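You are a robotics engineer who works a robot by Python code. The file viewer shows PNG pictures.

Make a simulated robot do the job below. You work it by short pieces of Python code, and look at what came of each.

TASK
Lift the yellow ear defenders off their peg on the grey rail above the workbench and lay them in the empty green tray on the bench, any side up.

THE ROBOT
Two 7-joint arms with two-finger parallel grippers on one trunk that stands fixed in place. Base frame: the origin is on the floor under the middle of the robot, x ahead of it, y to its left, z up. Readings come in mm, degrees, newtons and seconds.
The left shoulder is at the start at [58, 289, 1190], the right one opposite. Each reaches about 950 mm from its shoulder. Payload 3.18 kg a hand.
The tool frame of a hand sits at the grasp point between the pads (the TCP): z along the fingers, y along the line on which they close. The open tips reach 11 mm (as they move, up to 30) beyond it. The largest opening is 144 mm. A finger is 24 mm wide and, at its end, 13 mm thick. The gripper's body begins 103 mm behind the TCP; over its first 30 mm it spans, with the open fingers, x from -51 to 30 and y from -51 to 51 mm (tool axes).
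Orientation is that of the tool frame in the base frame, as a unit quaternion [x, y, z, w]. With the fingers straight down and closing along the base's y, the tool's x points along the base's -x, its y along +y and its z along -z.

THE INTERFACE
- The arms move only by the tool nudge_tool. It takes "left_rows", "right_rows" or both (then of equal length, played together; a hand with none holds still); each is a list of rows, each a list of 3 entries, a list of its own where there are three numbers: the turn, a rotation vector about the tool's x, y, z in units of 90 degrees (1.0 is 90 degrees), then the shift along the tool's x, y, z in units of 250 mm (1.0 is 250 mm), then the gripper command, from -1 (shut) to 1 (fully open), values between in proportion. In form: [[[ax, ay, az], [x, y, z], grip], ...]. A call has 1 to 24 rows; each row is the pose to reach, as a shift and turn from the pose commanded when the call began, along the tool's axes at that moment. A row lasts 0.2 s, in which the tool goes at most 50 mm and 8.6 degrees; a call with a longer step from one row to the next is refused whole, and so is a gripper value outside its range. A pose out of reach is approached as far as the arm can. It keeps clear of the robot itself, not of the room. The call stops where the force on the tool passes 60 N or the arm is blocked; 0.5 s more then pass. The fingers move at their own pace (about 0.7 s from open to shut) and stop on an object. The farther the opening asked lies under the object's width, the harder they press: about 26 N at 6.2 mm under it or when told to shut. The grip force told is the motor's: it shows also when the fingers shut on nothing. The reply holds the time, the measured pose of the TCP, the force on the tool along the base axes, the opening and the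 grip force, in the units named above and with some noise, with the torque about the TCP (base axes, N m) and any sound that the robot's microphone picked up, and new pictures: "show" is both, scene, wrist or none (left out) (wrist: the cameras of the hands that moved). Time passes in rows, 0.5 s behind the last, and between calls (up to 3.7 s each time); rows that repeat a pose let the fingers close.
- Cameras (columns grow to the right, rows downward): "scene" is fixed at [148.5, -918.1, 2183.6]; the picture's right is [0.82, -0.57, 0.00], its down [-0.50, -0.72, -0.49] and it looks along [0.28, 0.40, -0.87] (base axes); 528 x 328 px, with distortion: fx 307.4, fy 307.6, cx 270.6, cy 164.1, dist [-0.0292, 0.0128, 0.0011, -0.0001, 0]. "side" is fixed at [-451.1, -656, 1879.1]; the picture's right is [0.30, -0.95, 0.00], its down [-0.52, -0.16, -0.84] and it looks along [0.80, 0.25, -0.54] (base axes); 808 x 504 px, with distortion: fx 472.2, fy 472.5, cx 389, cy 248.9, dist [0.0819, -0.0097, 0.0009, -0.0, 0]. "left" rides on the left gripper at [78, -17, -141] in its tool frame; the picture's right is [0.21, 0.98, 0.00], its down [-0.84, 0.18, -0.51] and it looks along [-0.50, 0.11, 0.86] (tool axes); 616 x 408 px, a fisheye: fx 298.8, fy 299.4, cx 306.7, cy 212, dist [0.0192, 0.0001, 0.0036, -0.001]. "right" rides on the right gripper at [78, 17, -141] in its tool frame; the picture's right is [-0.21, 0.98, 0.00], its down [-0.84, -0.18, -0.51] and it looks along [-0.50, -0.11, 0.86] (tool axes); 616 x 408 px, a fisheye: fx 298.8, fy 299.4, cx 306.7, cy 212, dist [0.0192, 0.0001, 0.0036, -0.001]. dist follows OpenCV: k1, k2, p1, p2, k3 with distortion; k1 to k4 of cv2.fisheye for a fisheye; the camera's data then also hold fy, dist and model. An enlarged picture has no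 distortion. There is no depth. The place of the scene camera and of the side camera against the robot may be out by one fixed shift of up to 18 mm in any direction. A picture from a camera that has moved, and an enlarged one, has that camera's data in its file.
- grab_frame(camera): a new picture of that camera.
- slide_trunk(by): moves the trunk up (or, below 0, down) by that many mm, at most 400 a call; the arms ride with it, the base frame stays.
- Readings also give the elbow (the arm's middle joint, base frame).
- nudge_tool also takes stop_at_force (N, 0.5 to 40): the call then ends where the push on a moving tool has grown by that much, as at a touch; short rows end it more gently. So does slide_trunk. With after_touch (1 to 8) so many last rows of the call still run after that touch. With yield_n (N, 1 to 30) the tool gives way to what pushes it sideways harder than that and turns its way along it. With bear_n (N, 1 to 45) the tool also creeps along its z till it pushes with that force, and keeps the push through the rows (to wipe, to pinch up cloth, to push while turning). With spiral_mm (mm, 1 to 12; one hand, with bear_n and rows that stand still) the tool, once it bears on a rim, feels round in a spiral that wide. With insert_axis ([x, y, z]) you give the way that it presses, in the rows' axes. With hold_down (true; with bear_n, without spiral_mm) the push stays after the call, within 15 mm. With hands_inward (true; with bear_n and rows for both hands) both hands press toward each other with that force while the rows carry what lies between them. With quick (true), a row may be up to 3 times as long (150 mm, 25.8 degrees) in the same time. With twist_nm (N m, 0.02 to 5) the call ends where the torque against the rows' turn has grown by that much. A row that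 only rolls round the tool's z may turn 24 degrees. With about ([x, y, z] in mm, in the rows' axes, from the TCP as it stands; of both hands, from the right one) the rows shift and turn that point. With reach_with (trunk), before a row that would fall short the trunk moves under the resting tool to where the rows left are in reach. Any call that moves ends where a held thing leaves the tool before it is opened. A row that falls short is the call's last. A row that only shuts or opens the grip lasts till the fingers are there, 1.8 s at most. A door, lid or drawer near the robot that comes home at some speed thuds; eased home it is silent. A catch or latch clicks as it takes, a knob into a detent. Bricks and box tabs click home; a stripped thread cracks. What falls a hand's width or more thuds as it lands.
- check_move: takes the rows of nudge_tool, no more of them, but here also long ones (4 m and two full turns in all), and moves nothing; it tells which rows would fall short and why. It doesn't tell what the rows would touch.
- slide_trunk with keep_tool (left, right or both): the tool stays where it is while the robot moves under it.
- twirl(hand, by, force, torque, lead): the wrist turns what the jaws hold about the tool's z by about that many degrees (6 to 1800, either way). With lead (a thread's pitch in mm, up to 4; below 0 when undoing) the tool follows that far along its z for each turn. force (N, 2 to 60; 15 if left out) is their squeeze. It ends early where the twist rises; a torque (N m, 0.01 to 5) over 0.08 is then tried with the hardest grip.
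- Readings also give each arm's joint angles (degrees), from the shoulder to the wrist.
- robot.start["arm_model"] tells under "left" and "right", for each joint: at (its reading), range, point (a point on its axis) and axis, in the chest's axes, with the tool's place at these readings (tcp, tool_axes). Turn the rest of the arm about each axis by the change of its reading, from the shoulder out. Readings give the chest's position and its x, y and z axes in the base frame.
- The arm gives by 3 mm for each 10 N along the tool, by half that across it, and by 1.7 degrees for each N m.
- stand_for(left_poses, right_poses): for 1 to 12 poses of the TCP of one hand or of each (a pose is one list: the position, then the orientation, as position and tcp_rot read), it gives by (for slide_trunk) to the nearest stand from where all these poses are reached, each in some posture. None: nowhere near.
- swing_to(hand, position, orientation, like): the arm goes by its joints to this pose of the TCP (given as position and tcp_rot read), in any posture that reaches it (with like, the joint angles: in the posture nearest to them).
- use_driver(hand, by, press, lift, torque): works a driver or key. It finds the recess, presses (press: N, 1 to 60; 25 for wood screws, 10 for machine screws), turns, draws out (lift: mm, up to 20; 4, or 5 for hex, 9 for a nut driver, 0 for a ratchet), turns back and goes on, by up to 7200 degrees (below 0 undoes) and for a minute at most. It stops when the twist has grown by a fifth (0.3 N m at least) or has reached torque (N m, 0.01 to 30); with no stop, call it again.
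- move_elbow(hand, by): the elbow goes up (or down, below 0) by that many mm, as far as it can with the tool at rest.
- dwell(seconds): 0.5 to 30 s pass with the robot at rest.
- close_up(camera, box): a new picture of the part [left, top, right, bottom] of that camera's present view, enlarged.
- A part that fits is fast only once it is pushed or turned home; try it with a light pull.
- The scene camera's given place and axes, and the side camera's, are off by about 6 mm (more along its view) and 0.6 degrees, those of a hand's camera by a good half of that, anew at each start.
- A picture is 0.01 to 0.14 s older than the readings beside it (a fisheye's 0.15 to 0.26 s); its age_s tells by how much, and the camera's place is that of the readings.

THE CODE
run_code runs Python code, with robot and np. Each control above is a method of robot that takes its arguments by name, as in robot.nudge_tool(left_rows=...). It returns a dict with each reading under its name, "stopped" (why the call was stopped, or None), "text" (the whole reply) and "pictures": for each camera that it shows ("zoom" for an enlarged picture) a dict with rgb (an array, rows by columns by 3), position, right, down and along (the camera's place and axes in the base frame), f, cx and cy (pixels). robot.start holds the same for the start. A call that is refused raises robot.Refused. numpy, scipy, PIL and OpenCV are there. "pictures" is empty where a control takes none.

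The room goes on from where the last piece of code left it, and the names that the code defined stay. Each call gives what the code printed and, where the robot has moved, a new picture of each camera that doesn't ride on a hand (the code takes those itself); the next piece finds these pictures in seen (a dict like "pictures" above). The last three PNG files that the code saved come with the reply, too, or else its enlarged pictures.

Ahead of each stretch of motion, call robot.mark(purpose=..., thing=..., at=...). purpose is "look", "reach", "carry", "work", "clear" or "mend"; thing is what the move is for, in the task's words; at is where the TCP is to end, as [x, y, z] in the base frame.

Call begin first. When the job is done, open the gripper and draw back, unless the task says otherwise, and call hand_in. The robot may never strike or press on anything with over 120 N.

Request:
begin()

```text
The code runs in /workdir/runs/start0.
t: 0.0
left_position: [446.0, 190.7, 1312.6]
left_tcp_rot: [-0.001, 1.0, -0.001, 0.0]
left_contact_force: [0.6, -0.5, -0.7]
left_ft_torque: [-0.01, 0.0, 0.01]
left_opening: 144.1
left_grasp_force: 0.1
left_joint angles: [144.8, 30.9, -102.8, 88.2, -95.9, 135.2, -171.6]
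left_elbow: [261.2, 449.9, 1446.9]
right_position: [453.5, -288.7, 1311.2]
right_tcp_rot: [0.0, 1.0, 0.001, 0.0]
right_contact_force: [0.2, 0.2, 1.6]
right_ft_torque: [-0.01, 0.02, 0.01]
right_opening: 143.7
right_grasp_force: 0.0
right_joint angles: [146.5, 41.4, -106.4, 89.2, -106.8, 144.2, 172.5]
right_elbow: [237.0, -506.6, 1421.5]
trunk travel left (down, up): [-271.0, 99.0]
chest position: [36.6, -0.3, 1191.4]
chest axes: [[0.9993, 0.0, -0.0377], [0.0, 1.0, 0.0], [0.0377, 0.0, 0.9993]]
at 0 s; pictures: scene, side
```

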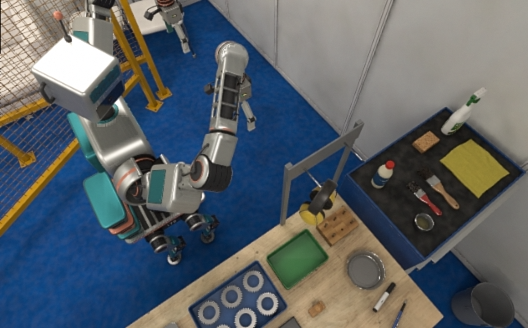

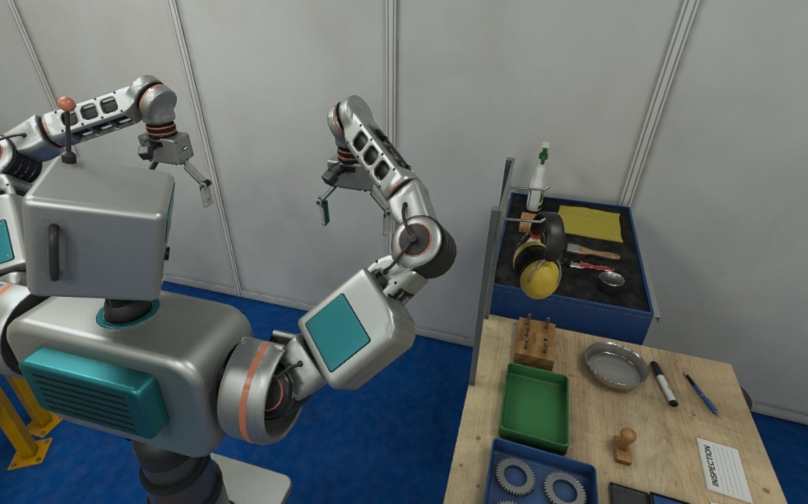

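```python
import json
from PIL import Image
print(robot.start.keys())
for k,v in robot.start['pictures'].items():
    print(k,{a:b for a,b in v.items() if a!='rgb'})
print(robot.start['arm_model'])
z1=robot.close_up(camera='side',box=[470,150,610,320])
z2=robot.close_up(camera='scene',box=[265,110,385,250])
for n,z in (('z1',z1),('z2',z2)):
    p=z['pictures']['zoom']; print({a:b for a,b in p.items() if a!='rgb'}, p['rgb'].shape)
    Image.fromarray(p['rgb']).save(n+'.png')
```

```text
dict_keys(['stopped', 'text', 't', 'left_position', 'left_tcp_rot', 'left_contact_force', 'left_ft_torque', 'left_opening', 'left_grasp_force', 'left_joint angles', 'left_elbow', 'right_position', 'right_tcp_rot', 'right_contact_force', 'right_ft_torque', 'right_opening', 'right_grasp_force', 'right_joint angles', 'right_elbow', 'trunk travel left (down, up)', 'chest position', 'chest axes', 'pictures', 'arm_model'])
scene {'position': array([ 148.5, -918.1, 2183.6]), 'right': array([ 0.8227, -0.5685,  0.    ]), 'down': array([-0.4961, -0.718 , -0.4882]), 'along': array([ 0.2775,  0.4016, -0.8728]), 'f': 307.4, 'cx': 270.6, 'cy': 164.1, 'fy': 307.6, 'dist': array([-0.0292,  0.0128,  0.0011, -0.0001,  0.    ]), 'model': 'radial', 'age_s': 0.045}
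right {'position': array([ 373.4, -272.3, 1453.2]), 'right': array([0.2072, 0.9783, 0.0016]), 'down': array([ 0.842 , -0.1791,  0.5089]), 'along': array([ 0.4981, -0.1041, -0.8608]), 'f': 298.8, 'cx': 306.7, 'cy': 212.0, 'fy': 299.4, 'dist': array([ 0.0192,  0.0001,  0.0036, -0.001 ]), 'model': 'fisheye', 'age_s': 0.226}
left {'position': array([ 368.4,  172.7, 1454.2]), 'right': array([-0.2088,  0.978 , -0.0012]), 'down': array([0.8428, 0.1805, 0.5071]), 'along': array([ 0.4961,  0.1049, -0.8619]), 'f': 298.8, 'cx': 306.7, 'cy': 212.0, 'fy': 299.4, 'dist': array([ 0.0192,  0.0001,  0.0036, -0.001 ]), 'model': 'fisheye', 'age_s': 0.21}
side {'position': array([-451.1, -656. , 1879.1]), 'right': array([ 0.2989, -0.9543,  0.    ]), 'down': array([-0.5183, -0.1623, -0.8397]), 'along': array([ 0.8013,  0.251 , -0.5431]), 'f': 472.2, 'cx': 389.0, 'cy': 248.9, 'fy': 472.5, 'dist': array([ 0.0819, -0.0097,  0.0009, -0.    ,  0.    ]), 'model': 'radial', 'age_s': 0.025}
{'left': {'at': [144.76, 30.86, -102.84, 88.23, -95.86, 135.18, -171.56], 'range': [[-66.0, 170.0], [-23.0, 147.0], [-147.0, 147.0], [2.0, 144.0], [-164.0, 164.0], [-164.0, 164.0], [-172.0, 172.0]], 'point': [[20.0, 215.6, 0.0], [20.0, 288.6, 0.0], [74.1, 344.6, 76.6], [215.0, 449.1, 264.0], [282.2, 377.7, 318.0], [393.1, 190.2, 387.0], [395.2, 190.1, 332.0]], 'axis': [[0.0, -1.0, 0.0], [-0.8167, 0.0, 0.577], [-0.4953, -0.513, -0.7011], [0.7305, 0.1908, -0.6557], [-0.4852, 0.8207, -0.3018], [0.1066, 0.8576, 0.5032], [-0.0381, 0.0016, 0.9993]], 'slides': [False, False, False, False, False, False, False], 'tcp': [402.7, 189.8, 136.2], 'tool_axes': [[-0.9993, -0.0015, -0.0381], [-0.0014, 1.0, -0.0017], [0.0381, -0.0016, -0.9993]]}, 'right': {'at': [146.53, 41.37, -106.44, 89.22, -106.75, 144.21, 172.46], 'range': [[-66.0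, 170.0], [-23.0, 147.0], [-147.0, 147.0], [2.0, 144.0], [-164.0, 164.0], [-164.0, 164.0], [-172.0, 172.0]], 'point': [[20.0, -215.6, 0.0], [20.0, -288.6, 0.0], [65.2, -360.8, 68.4], [189.0, -506.7, 239.5], [265.2, -451.2, 299.9], [400.3, -288.8, 387.0], [402.4, -288.8, 332.1]], 'axis': [[0.0, -1.0, 0.0], [0.8342, 0.0, -0.5515], [0.4138, -0.661, 0.626], [-0.697, 0.2123, 0.6849], [0.5912, 0.7107, 0.3812], [0.1331, 0.8586, -0.4951], [0.0382, 0.0004, -0.9993]], 'slides': [False, False, False, False, False, False, False], 'tcp': [409.9, -288.7, 136.2], 'tool_axes': [[-0.9993, 0.0005, -0.0382], [0.0005, 1.0, 0.0004], [0.0382, 0.0004, -0.9993]]}}
{'position': array([-451.1, -656. , 1879.1]), 'right': array([ 0.2989, -0.9543,  0.    ]), 'down': array([-0.5183, -0.1623, -0.8397]), 'along': array([ 0.8013,  0.251 , -0.5431]), 'f': 1415.0, 'cx': -42.4, 'cy': 294.6, 'age_s': 0.025} (507, 808, 3)
{'position': array([ 148.5, -918.1, 2183.6]), 'right': array([ 0.8227, -0.5685,  0.    ]), 'down': array([-0.4961, -0.718 , -0.4882]), 'along': array([ 0.2775,  0.4016, -0.8728]), 'f': 717.9, 'cx': 136.2, 'cy': 126.8, 'age_s': 0.045} (328, 528, 3)
at 0 s; pictures: z1.png, z2.png
```

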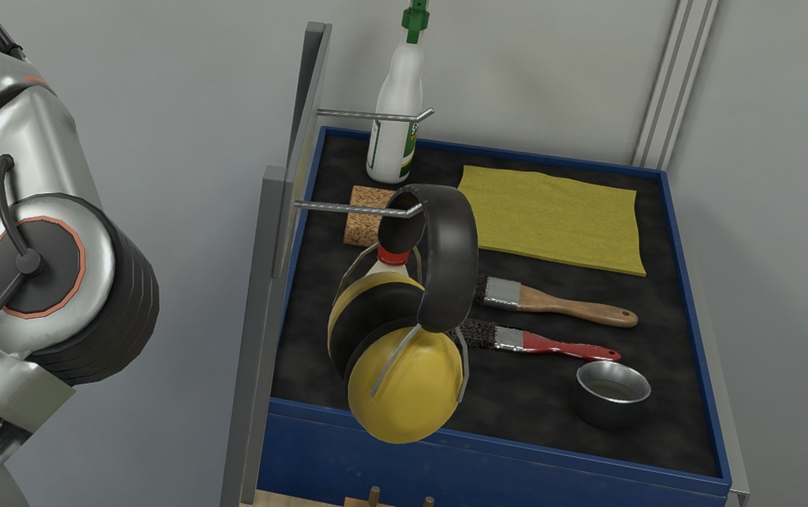

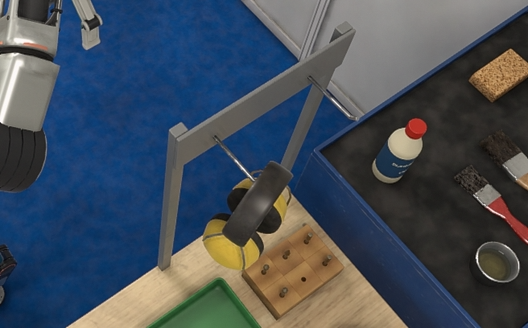

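```python
Z={}
def zoom(name,cam,box,save=True):
    z=robot.close_up(camera=cam,box=box); p=z['pictures']['zoom']; Z[name]=p
    print(name,p['rgb'].shape,p['f'],p['cx'],p['cy'])
    if save: Image.fromarray(p['rgb']).save(name+'.png')
    return p
Z['z1']=z1['pictures']['zoom'];Z['z2']=z2['pictures']['zoom']
zoom('s1','side',[480,195,600,305])
p=zoom('c1','scene',[285,160,355,235],False)
Image.fromarray(p['rgb']).resize((1056,656),Image.LANCZOS).save('c1.png')
zoom('s2','side',[460,300,660,470])
```

```text
s1 (507, 808, 3) 2185.6 -286.7 248.2
c1 (328, 528, 3) 1342.9 47.5 17.9
s2 (507, 808, 3) 1432.4 -102.5 -150.8
at 0 s; pictures: s1.png, c1.png, s2.png
```

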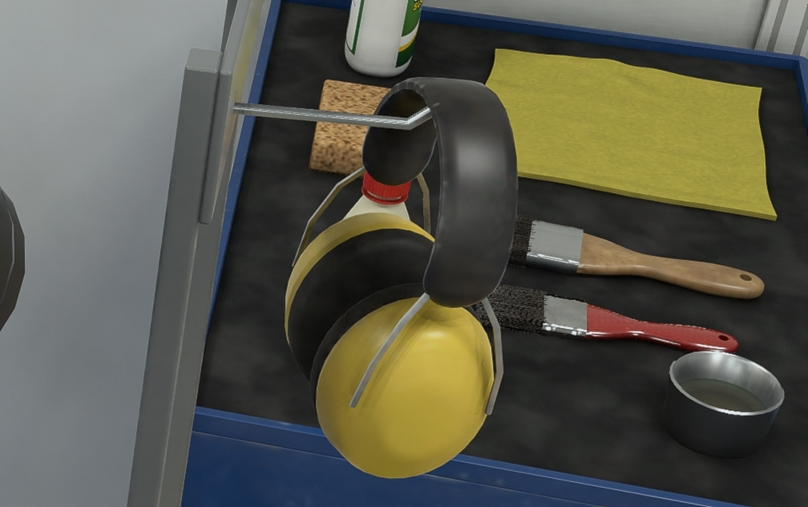

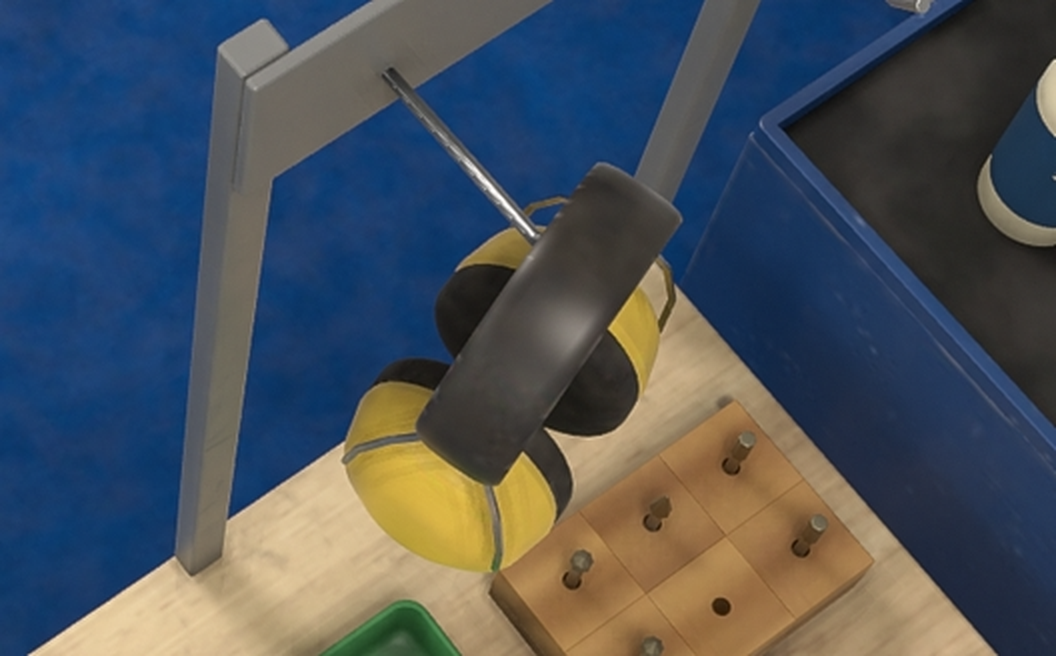

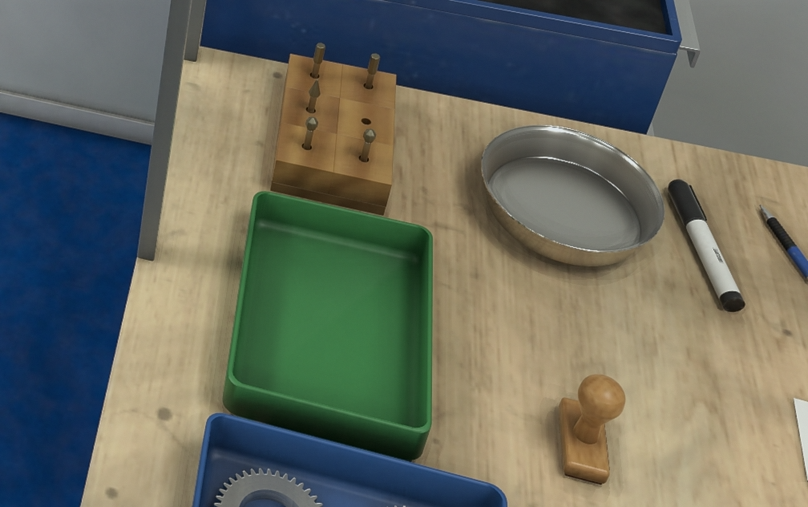

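```python
p=zoom('c2','scene',[255,210,345,305],False)
Image.fromarray(p['rgb']).resize((1056,656),Image.LANCZOS).save('c2.png')
r=robot.grab_frame(camera='right'); Z['r0']=r['pictures']['right']
Image.fromarray(Z['r0']['rgb']).resize((1232,816),Image.LANCZOS).save('r0.png')
```

```text
c2 (328, 528, 3) 1055.4 162.3 -157.7
at 0 s; pictures: c2.png, r0.png
```

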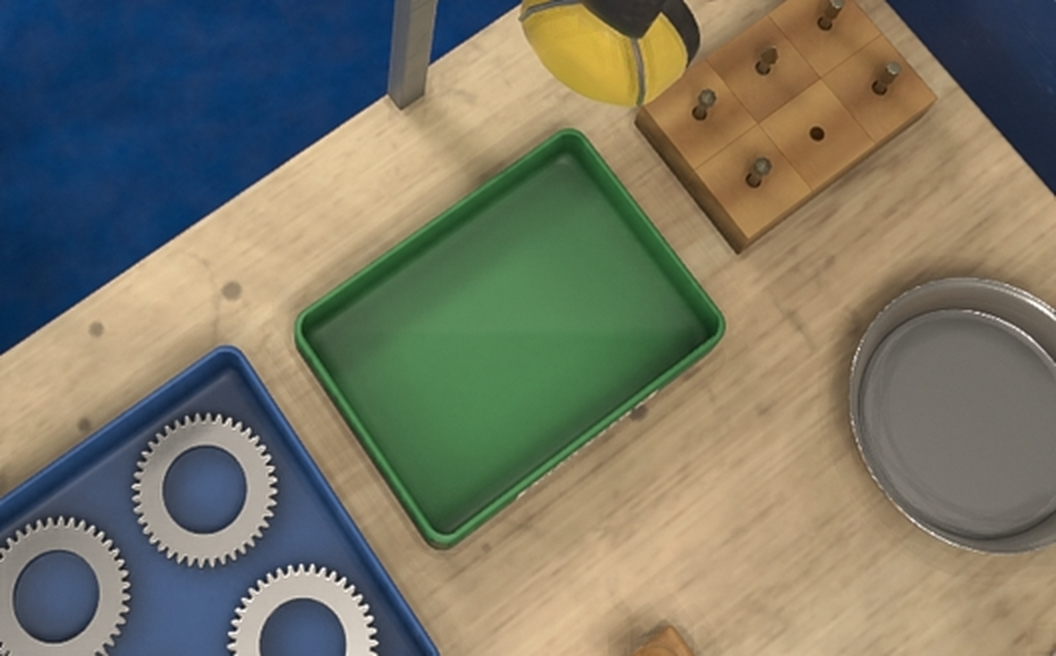

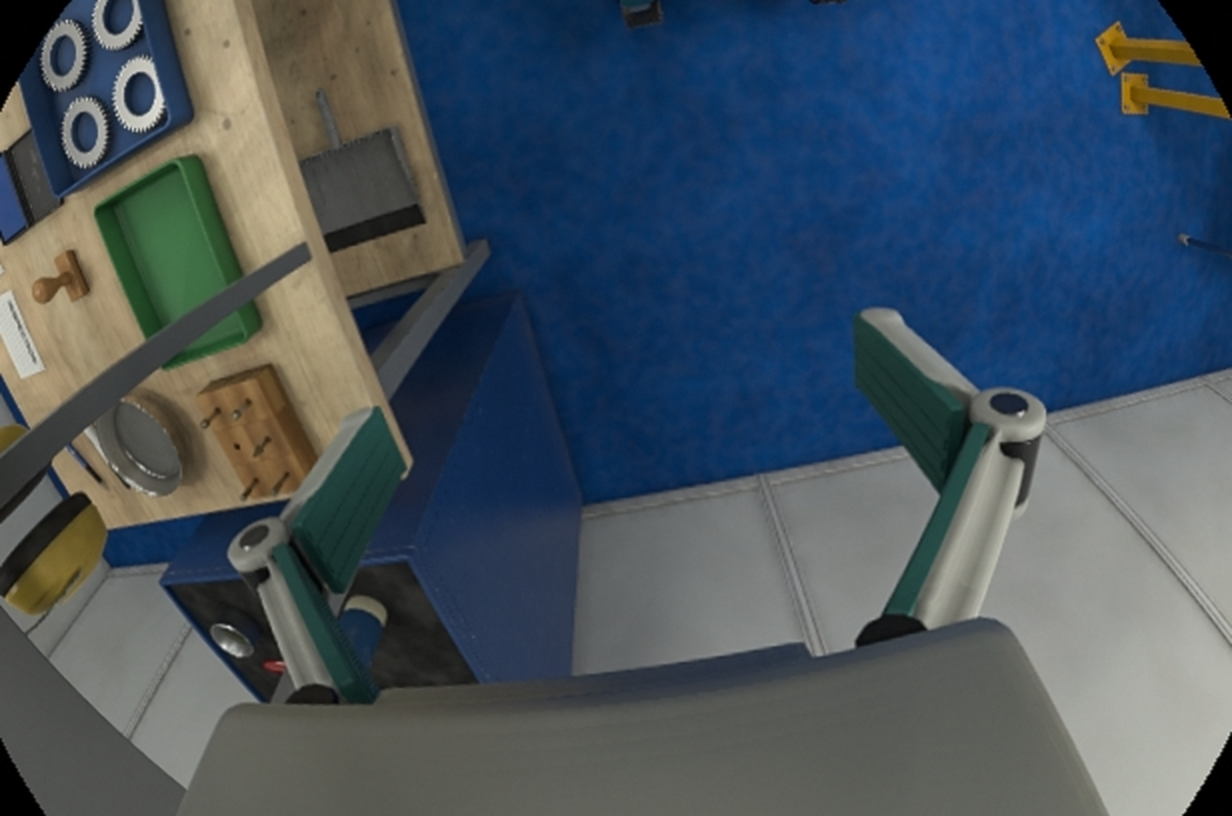

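```python
import cv2
def ray(p,u,v):
    f=p['f'];fy=p.get('fy',f)
    if p.get('model')=='fisheye':
        K=np.array([[f,0,p['cx']],[0,fy,p['cy']],[0,0,1]])
        x,y=(u-p['cx'])/f,(v-p['cy'])/fy
        td=np.hypot(x,y);th=td;k=p['dist']
        for _ in range(20): th=td/(1+k[0]*th**2+k[1]*th**4+k[2]*th**6+k[3]*th**8)
        d=np.sin(th)*(x*p['right']+y*p['down'])/td+np.cos(th)*p['along']
    else:
        if p.get('model')=='radial':
            K=np.array([[f,0,p['cx']],[0,fy,p['cy']],[0,0,1]])
            x,y=cv2.undistortPoints(np.array([[[u,v]]],float),K,np.array(p['dist']))[0,0]
        else: x,y=(u-p['cx'])/f,(v-p['cy'])/fy
        d=x*p['right']+y*p['down']+p['along']
    return np.array(p['position'],float),d/np.linalg.norm(d)
def proj(p,X):
    X=np.atleast_2d(X)-p['position']; x=X@p['right'];y=X@p['down'];z=X@p['along']
    f=p['f'];fy=p.get('fy',f)
    if p.get('model')=='fisheye':
        r=np.hypot(x,y);th=np.arctan2(r,z);k=p['dist']
        td=th*(1+k[0]*th**2+k[1]*th**4+k[2]*th**6+k[3]*th**8)
        return np.c_[p['cx']+f*td*x/r,p['cy']+fy*td*y/r]
    x=x/z;y=y/z
    if p.get('model')=='radial':
        k1,k2,p1,p2,k3=p['dist'];r2=x*x+y*y;s=1+k1*r2+k2*r2**2+k3*r2**3
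        x,y=x*s+2*p1*x*y+p2*(r2+2*x*x),y*s+p1*(r2+2*y*y)+2*p2*x*y
    return np.c_[p['cx']+f*x,p['cy']+fy*y]
def tri(*obs):
    A=np.zeros((3,3));b=np.zeros(3);R=[]
    for n,u,v in obs:
        o,d=ray(Z[n],u,v);M=np.eye(3)-np.outer(d,d);A+=M;b+=M@o;R.append((o,M))
    X=np.linalg.solve(A,b)
    return np.round(X,1),[round(float(np.linalg.norm(M@(X-o))),1) for o,M in R]
def onz(n,u,v,z):
    o,d=ray(Z[n],u,v);return np.round(o+d*(z-o[2])/d[2],1)
h=lambda n,u,v:(n,(u+.5)/2-.5,(v+.5)/2-.5)
print('peg root',tri(('s1',236,108),h('c1',389,73)))
print('peg2 root',tri(('z1',319,113),('z2',309,78)))
print('peg2 bend',tri(('z1',417,119),('z2',351,117)))
print('peg2 tip',tri(('z1',433,110),('z2',357,119)))
print('post1 top',tri(('s1',204,60),h('c1',253,47)))
print('post2 top',tri(('z1',316,25),('z2',343,28)))
print('post foot',tri(('s2',147,259),h('c2',403,108)))
print('tray far-left',tri(('s2',257,194),h('c2',570,130)),tri(('s2',257,194),h('c2',570,130),h('r0',256,318)))
print('tray far-right',tri(('s2',431,230),h('c2',723,325)),tri(('s2',431,230),h('c2',723,325),h('r0',166,366)))
print('tray near-right',tri(('s2',427,432),h('c2',440,546)),tri(('s2',427,432),h('c2',440,546),h('r0',96,211)))
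print('tray near-left',tri(('s2',229,381),h('c2',297,325)),tri(('s2',229,381),h('c2',297,325),h('r0',196,156)))
print('knot',tri(('s2',164,414),h('c2',232,291)),tri(('s2',164,414),h('c2',232,291),h('r0',226,124)))
print('knot2',tri(('s2',112,492),h('c2',96,329)),tri(('s2',112,492),h('c2',96,329),h('r0',188,32)))
print('hole',tri(('s2',366,121),h('c2',817,133)),tri(('s2',366,121),h('c2',817,133),h('r0',236,446)))
print('wire end -x,+y',tri(('s1',354,405),h('c1',345,460)))
print('wire end -x,-y',tri(('s1',489,413),h('c1',497,570)))
print('wire top -x,+y',tri(('s1',427,297),h('c1',418,437)))
print('wire top -x,-y',tri(('s1',485,300),h('c1',490,487)))
```

```text
peg root (array([ 477.3, -619.5, 1379.2]), [2.8, 2.8])
peg2 root (array([ 634.6, -621.1, 1380. ]), [3.0, 3.0])
peg2 bend (array([ 637.2, -697.6, 1384. ]), [2.3, 2.3])
peg2 tip (array([ 634.5, -707.7, 1394.9]), [2.8, 2.8])
post1 top (array([ 427.5, -604.9, 1427.4]), [2.6, 2.6])
post2 top (array([ 690.9, -606.7, 1432.1]), [2.5, 2.5])
post foot (array([ 421.9, -607.9,  909.5]), [0.6, 0.6])
tray far-left (array([ 486.7, -687.9,  950.7]), [2.7, 2.7]) (array([ 486.3, -682.5,  935.6]), [12.9, 5.3, 16.9])
tray far-right (array([ 486.6, -830. ,  954. ]), [4.7, 4.7]) (array([ 492.6, -828.5,  938.5]), [9.4, 4.0, 6.7])
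tray near-right (array([ 285.8, -830.4,  950. ]), [2.0, 2.0]) (array([ 290.9, -830.2,  938.6]), [4.6, 4.0, 2.8])
tray near-left (array([ 288.7, -687.5,  947.2]), [1.4, 1.4]) (array([ 295. , -682.9,  927.1]), [9.6, 3.6, 7.5])
knot (array([ 271.8, -643.4,  912.1]), [2.3, 2.3]) (array([ 274.1, -642.3,  906.5]), [3.2, 2.5, 1.3])
knot2 (array([ 193.6, -616.8,  913.9]), [2.3, 2.3]) (array([ 183.4, -622.8,  942.9]), [8.9, 10.0, 6.4])
hole (array([ 605.7, -774.2,  953.6]), [3.3, 3.3]) (array([ 608.4, -773. ,  945.8]), [5.6, 3.2, 4.7])
wire end -x,+y (array([ 413.1, -694.2, 1268.4]), [3.0, 3.0])
wire end -x,-y (array([ 434.5, -755.4, 1261.8]), [2.7, 2.7])
wire top -x,+y (array([ 420.8, -716.4, 1328.4]), [2.9, 2.9])
wire top -x,-y (array([ 431.1, -742.5, 1324.8]), [2.2, 2.2])
at 0 s; pictures: none, as the robot has not moved
```

```python
def big(name,k=2,out=None):
    p=Z[name];im=Image.fromarray(p['rgb']);im=im.resize((im.width*k,im.height*k),Image.LANCZOS);im.save((out or name)+'.png');return im
zoom('s3','side',[500,205,580,262],False);big('s3')
zoom('s4','side',[500,232,580,303],False);big('s4')
zoom('g1','side',[300,130,420,245],True)
print('far wire end',tri(('s1',293,265),h('c1',524,208)))
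```

```text
s3 (507, 808, 3) 4215.1 -931.1 390.1
s4 (507, 808, 3) 3389.1 -669.2 120.9
g1 (507, 808, 3) 2091.4 531.8 523.7
far wire end (array([ 528.5, -655. , 1267.6]), [5.3, 5.3])
at 0 s; pictures: s3.png, s4.png, g1.png
```

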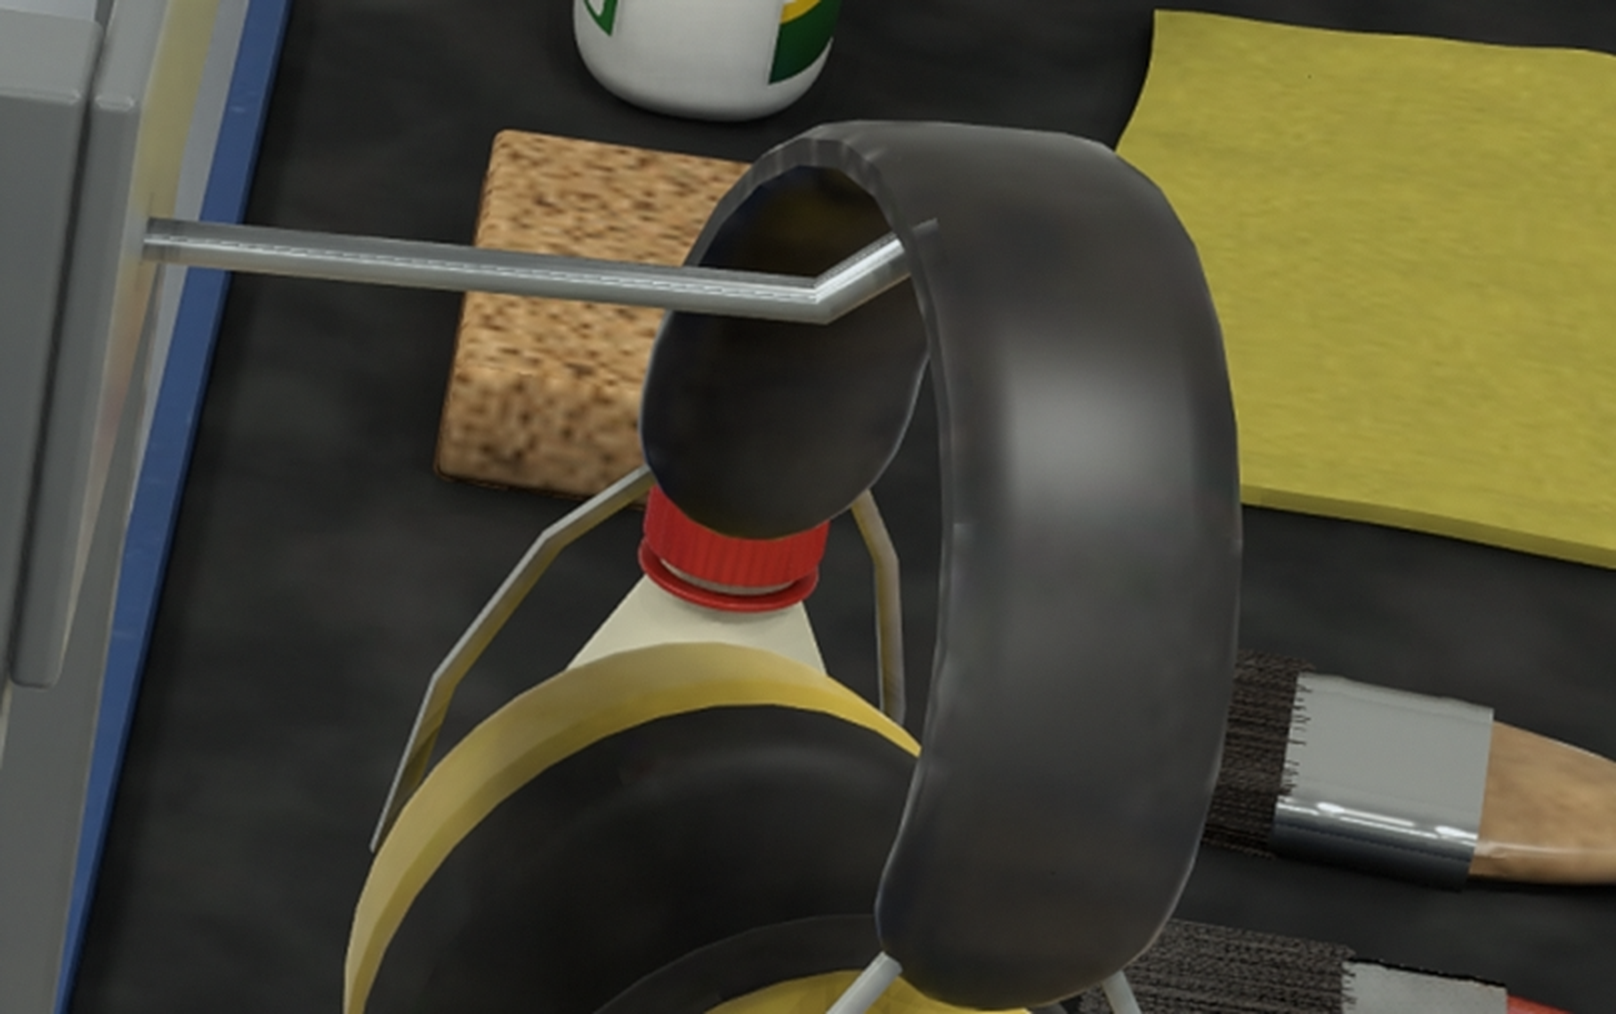

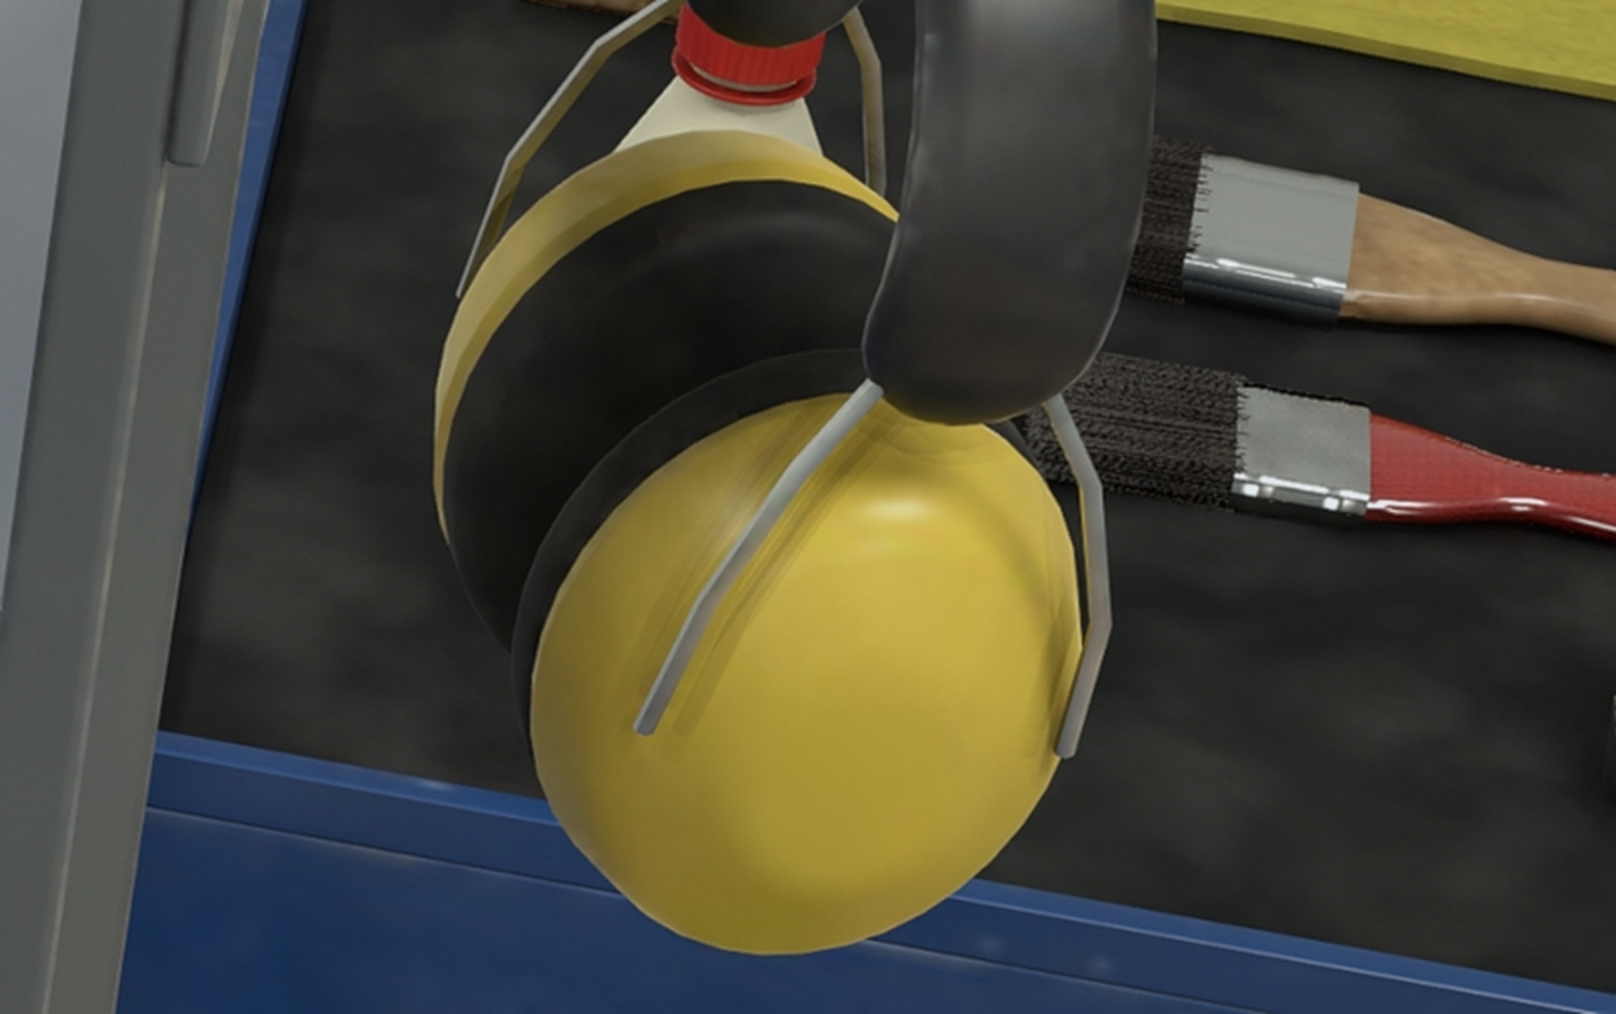

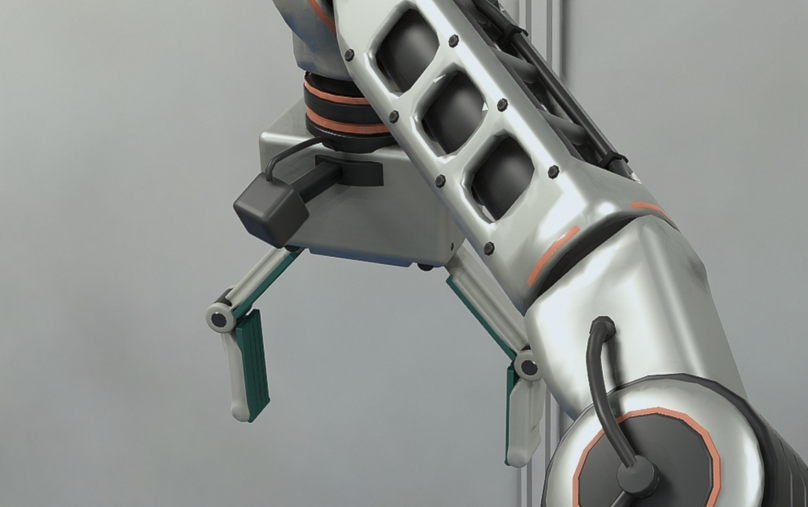

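```python
p=zoom('r1','right',[20,40,200,260],False);big('r1');print({a:b for a,b in p.items() if a!='rgb'})
zoom('g2','scene',[200,60,290,140],False);big('g2')
zoom('g3','side',[120,120,240,220],False);big('g3',1)
```

```text
r1 (616, 616, 3) 486.8 798.5 490.4
{'position': array([ 373.4, -272.3, 1453.2]), 'right': array([0.2072, 0.9783, 0.0016]), 'down': array([ 0.842 , -0.1791,  0.5089]), 'along': array([ 0.4981, -0.1041, -0.8608]), 'f': 486.8, 'cx': 798.5, 'cy': 490.4, 'age_s': 0.226}
g2 (328, 528, 3) 1253.3 368.9 426.5
g3 (507, 808, 3) 2417.3 1452.3 651.4
at 0 s; pictures: r1.png, g2.png, g3.png
```

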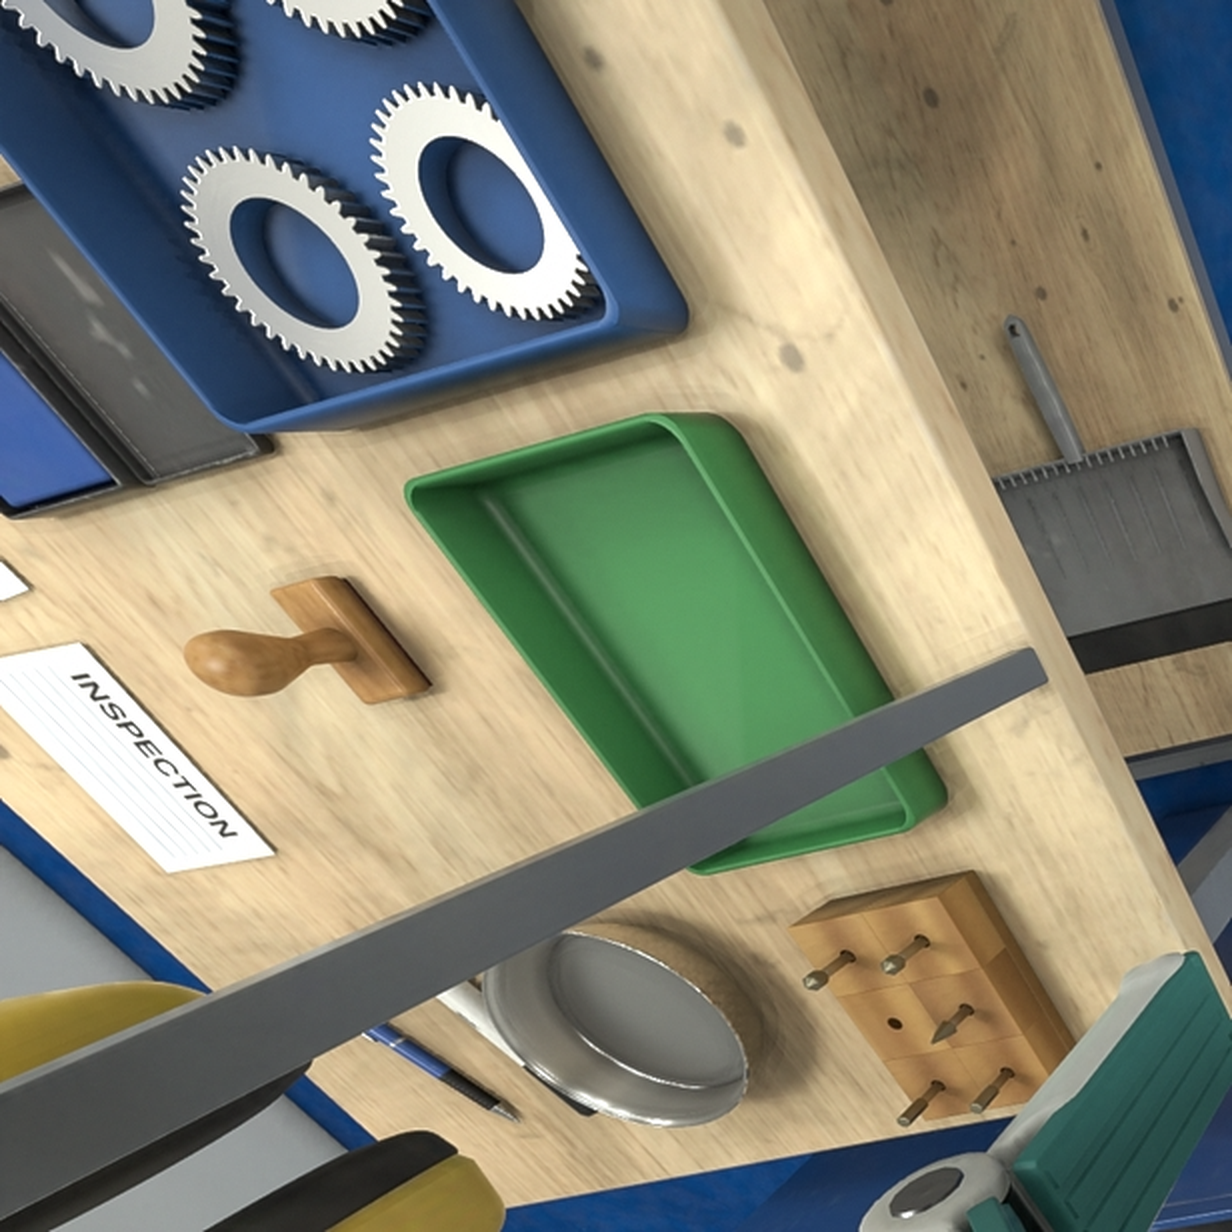

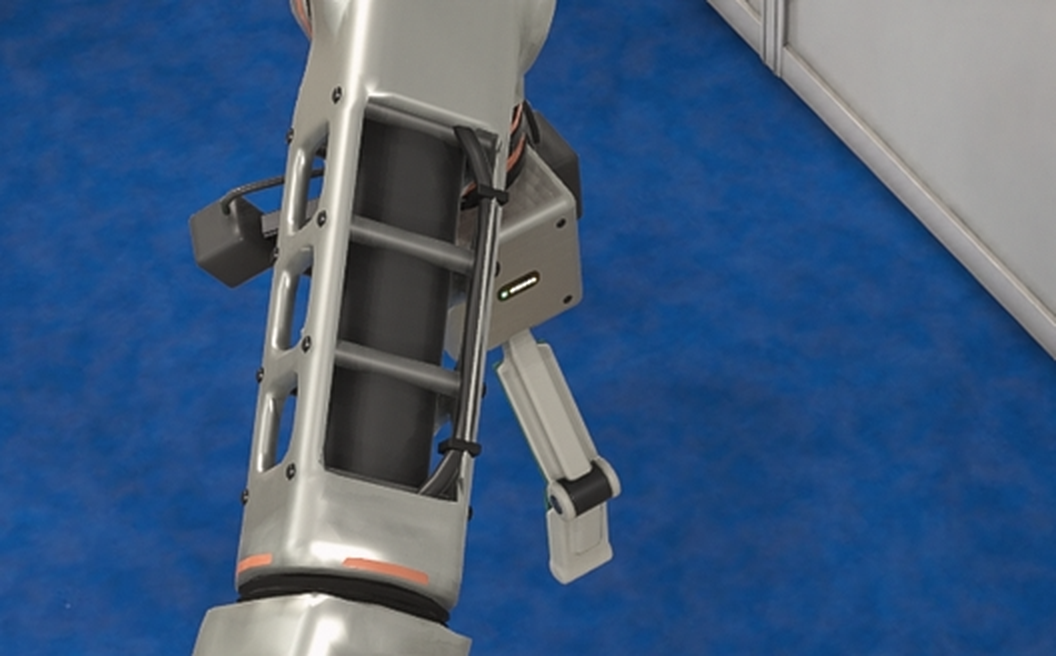

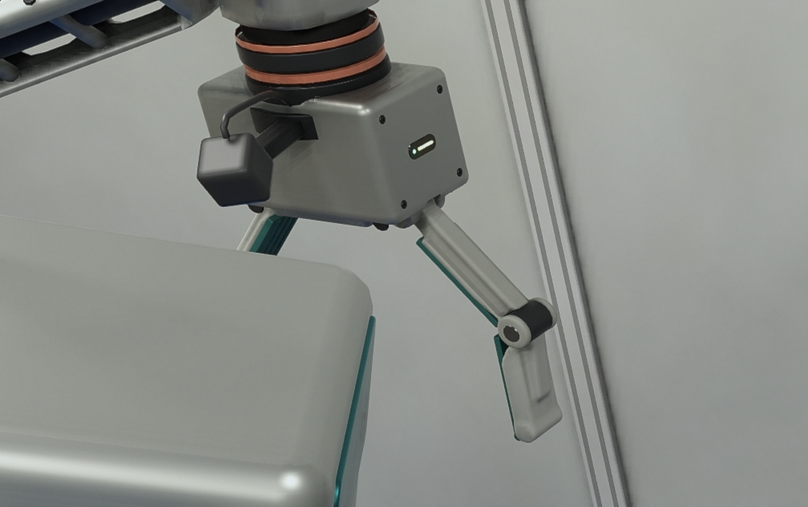

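```python
from scipy.spatial.transform import Rotation as Rot
from scipy.optimize import least_squares
S0=robot.start
Rr=Rot.from_quat(S0['right_tcp_rot']).as_matrix();Pr=np.array(S0['right_position'])
Rl=Rot.from_quat(S0['left_tcp_rot']).as_matrix();Pl=np.array(S0['left_position'])
camof={'s1':0,'s2':0,'s3':0,'s4':0,'z1':0,'g1':0,'g3':0,'c1':1,'c2':1,'z2':1,'g2':1,'r0':2,'r1':2}
pts={
'knot':[('s2',164,414),h('c2',232,291),h('r1',792,356)],
'knot2':[('s2',112,492),h('c2',96,329),h('r1',735,133)],
'knot3':[h('c2',84,425),h('r1',594,58)],
'hole':[('s2',366,121),h('c2',817,133),h('r1',895,1023)],
'FL':[('s2',260,196),h('c2',570,133),h('r1',908,826)],
'FR':[('s2',429,231),h('c2',720,325),h('r1',697,872)],
'NR':[('s2',426,430),h('c2',441,543),h('r1',409,487)],
'NL':[('s2',231,381),h('c2',300,326),h('r1',660,418)],
'blue':[('s2',211,417),h('c2',228,350),h('r1',610,325)],
'pegroot':[h('s3',146,240),h('c1',389,73)],
'peg2root':[('z1',319,113),('z2',309,78)],
'peg2tip':[('z1',433,110),('z2',357,119)],
'post1':[('s1',204,60),h('c1',253,47)],
'post2':[('z1',316,25),('z2',343,28)],
'w1':[h('s4',645,730),h('c1',345,460)],
'w2':[h('s4',1066,752),h('c1',497,570)],
'blockNR':[('s2',392,184),h('c2',749,238),h('r1',790,927)],
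}
kn=[(('g1',527,366),Pr,Rr,-1),(h('g2',556,503),Pr,Rr,-1),(h('r0',256,538),Pr,Rr,-1),(('g1',219,319),Pr,Rr,1),(h('r0',1009,404),Pr,Rr,1),(('g3',511,333),Pl,Rl,-1)]
tips=[(('g1',250,422),Pr,Rr,(12,72,11)),(('g1',269,398),Pr,Rr,(-12,72,11)),(h('r0',856,316),Pr,Rr,(12,72,11)),(h('r0',378,407),Pr,Rr,(12,-72,11)),(h('r0',406,468),Pr,Rr,(-12,-72,11)),(('g3',516,440),Pl,Rl,(12,-72,11))]
def corr(p,c):
    q=dict(p);R=Rot.from_rotvec(np.radians(c[3:])).as_matrix()
    q['position']=p['position']+c[:3]
    for k in('right','down','along'):q[k]=R@p[k]
    return q
names=list(pts);X0=np.concatenate([tri(*pts[n])[0] for n in names])
def perp(cs,ob,X):
    p=corr(Z[ob[0]],cs[camof[ob[0]]]);o,d=ray(p,ob[1],ob[2]);v=X-o
    return v-d*(v@d)
def res(x):
    sh=x[:3];c=x[3:21].reshape(3,6).copy();k=x[21:24];X=x[24:].reshape(-1,3)
    r=[sh/9,c[0,:3]/4,c[1,:3]/4,c[0,3:]/.4,c[1,3:]/.4,c[2,:3]/2,c[2,3:]/.25]
    c[0,:3]+=sh;c[1,:3]+=sh
    for n,Xi in zip(names,X):
        for ob in pts[n]: r.append(perp(c,ob,Xi)/1.0)
    for ob,P,R,s in kn: r.append(perp(c,ob,P+R@(k*[1,s,1]))/1.0)
    for ob,P,R,t in tips: r.append(perp(c,ob,P+R@np.array(t))/1.5)
    return np.concatenate(r)
sol=least_squares(res,np.r_[np.zeros(21),15,85,-45,X0],loss='soft_l1')
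x=sol.x;CS=x[3:21].reshape(3,6).copy();CS[:2,:3]+=x[:3]
np.set_printoptions(precision=2,suppress=True,linewidth=150)
print(x[:3],CS,x[21:24],np.abs(sol.fun).max(),np.sqrt((sol.fun**2).mean()))
PT=dict(zip(names,x[24:].reshape(-1,3)))
for n in names:print(n,PT[n],[round(np.linalg.norm(perp(CS,ob,PT[n])),1) for ob in pts[n]])
for ob,P,R,s in kn:print(ob,perp(CS,ob,P+R@(x[21:24]*[1,s,1])))
for ob,P,R,t in tips:print(ob,perp(CS,ob,P+R@np.array(t)))
```

```text
[-1.39 -9.44 -3.45] [[ -1.84  -9.95  -3.5    0.19   0.21   0.34]
 [ -1.21 -10.24  -4.04   0.03  -0.03  -0.1 ]
 [  0.5   -0.09   0.63  -0.02  -0.06  -0.12]] [ 12.35  85.99 -49.  ] 5.502832862589216 0.6863707775508889
knot [ 273.38 -647.93  894.85] [np.float64(0.1), np.float64(0.4), np.float64(0.4)]
knot2 [ 194.77 -620.92  895.74] [np.float64(0.6), np.float64(0.1), np.float64(0.4)]
knot3 [ 160.24 -663.43  895.38] [np.float64(0.1), np.float64(0.1)]
hole [ 612.03 -779.35  934.31] [np.float64(0.3), np.float64(0.4), np.float64(0.5)]
FL [ 490.04 -694.92  934.07] [np.float64(1.4), np.float64(0.5), np.float64(3.2)]
FR [ 492.58 -834.54  932.1 ] [np.float64(2.0), np.float64(1.5), np.float64(1.1)]
NR [ 289.11 -835.82  932.2 ] [np.float64(1.4), np.float64(0.7), np.float64(1.3)]
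NL [ 289.4  -695.11  934.24] [np.float64(2.2), np.float64(1.8), np.float64(0.7)]
blue [ 249.17 -684.62  940.47] [np.float64(2.6), np.float64(0.3), np.float64(6.1)]
pegroot [ 481.83 -623.45 1366.16] [np.float64(0.0), np.float64(0.0)]
peg2root [ 641.73 -624.99 1366.04] [np.float64(0.2), np.float64(0.2)]
peg2tip [ 641.51 -712.7  1381.13] [np.float64(0.1), np.float64(0.1)]
post1 [ 430.8  -609.7  1415.93] [np.float64(0.3), np.float64(0.3)]
post2 [ 699.37 -610.26 1418.14] [np.float64(0.3), np.float64(0.3)]
w1 [ 416.48 -699.25 1254.67] [np.float64(0.3), np.float64(0.3)]
w2 [ 437.88 -761.21 1248.74] [np.float64(0.2), np.float64(0.2)]
blockNR [ 537.82 -804.41  932.61] [np.float64(0.9), np.float64(0.1), np.float64(1.0)]
('g1', 527, 366) [-0.19  0.34 -0.14]
('g2', 277.75, 251.25) [ 0.05 -0.08 -0.04]
('r0', 127.75, 268.75) [-0.13 -0.3   0.23]
('g1', 219, 319) [-0.16  0.07 -0.21]
('r0', 504.25, 201.75) [ 0.51 -0.13  0.27]
('g3', 511, 333) [-0.05  0.   -0.08]
('g1', 250, 422) [ 0.74 -0.72  0.59]
('g1', 269, 398) [-0.38 -0.37 -0.9 ]
('r0', 427.75, 157.75) [-0.55 -0.52 -0.44]
('r0', 188.75, 203.25) [-0.03  0.36 -0.22]
('r0', 202.75, 233.75) [0.52 0.33 0.12]
('g3', 516, 440) [-0.03  1.01  1.34]
at 0 s; pictures: none, as the robot has not moved
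```

```python
Zraw=dict(Z)
for n in list(Z):
    Z[n]=corr(Zraw[n],CS[camof[n]])
def zoomc(name,cam,box,k=2):
    z=robot.close_up(camera=cam,box=box); p=z['pictures']['zoom']; Zraw[name]=p
    Z[name]=corr(p,CS[{'side':0,'scene':1}[cam]]) if cam in('side','scene') else p
    if k: big(name,k)
    return Z[name]
zoomc('c3','scene',[295,174,345,228],3)
print(tri(h('s4',461,294),h('c1',524,208)))
print('bend', )
o,d=ray(Z['s3'],*h('s3',822,300)[1:]);print(o+d*(482-o[0])/d[0])
o,d=ray(Z['s3'],*h('s3',936,220)[1:]);print(o+d*(482-o[0])/d[0])
```

```text
(array([ 533.6, -659.6, 1253.5]), [2.6, 2.6])
bend
[ 482.   -702.79 1371.13]
[ 482.   -713.79 1383.94]
at 0 s; pictures: c3.png
```

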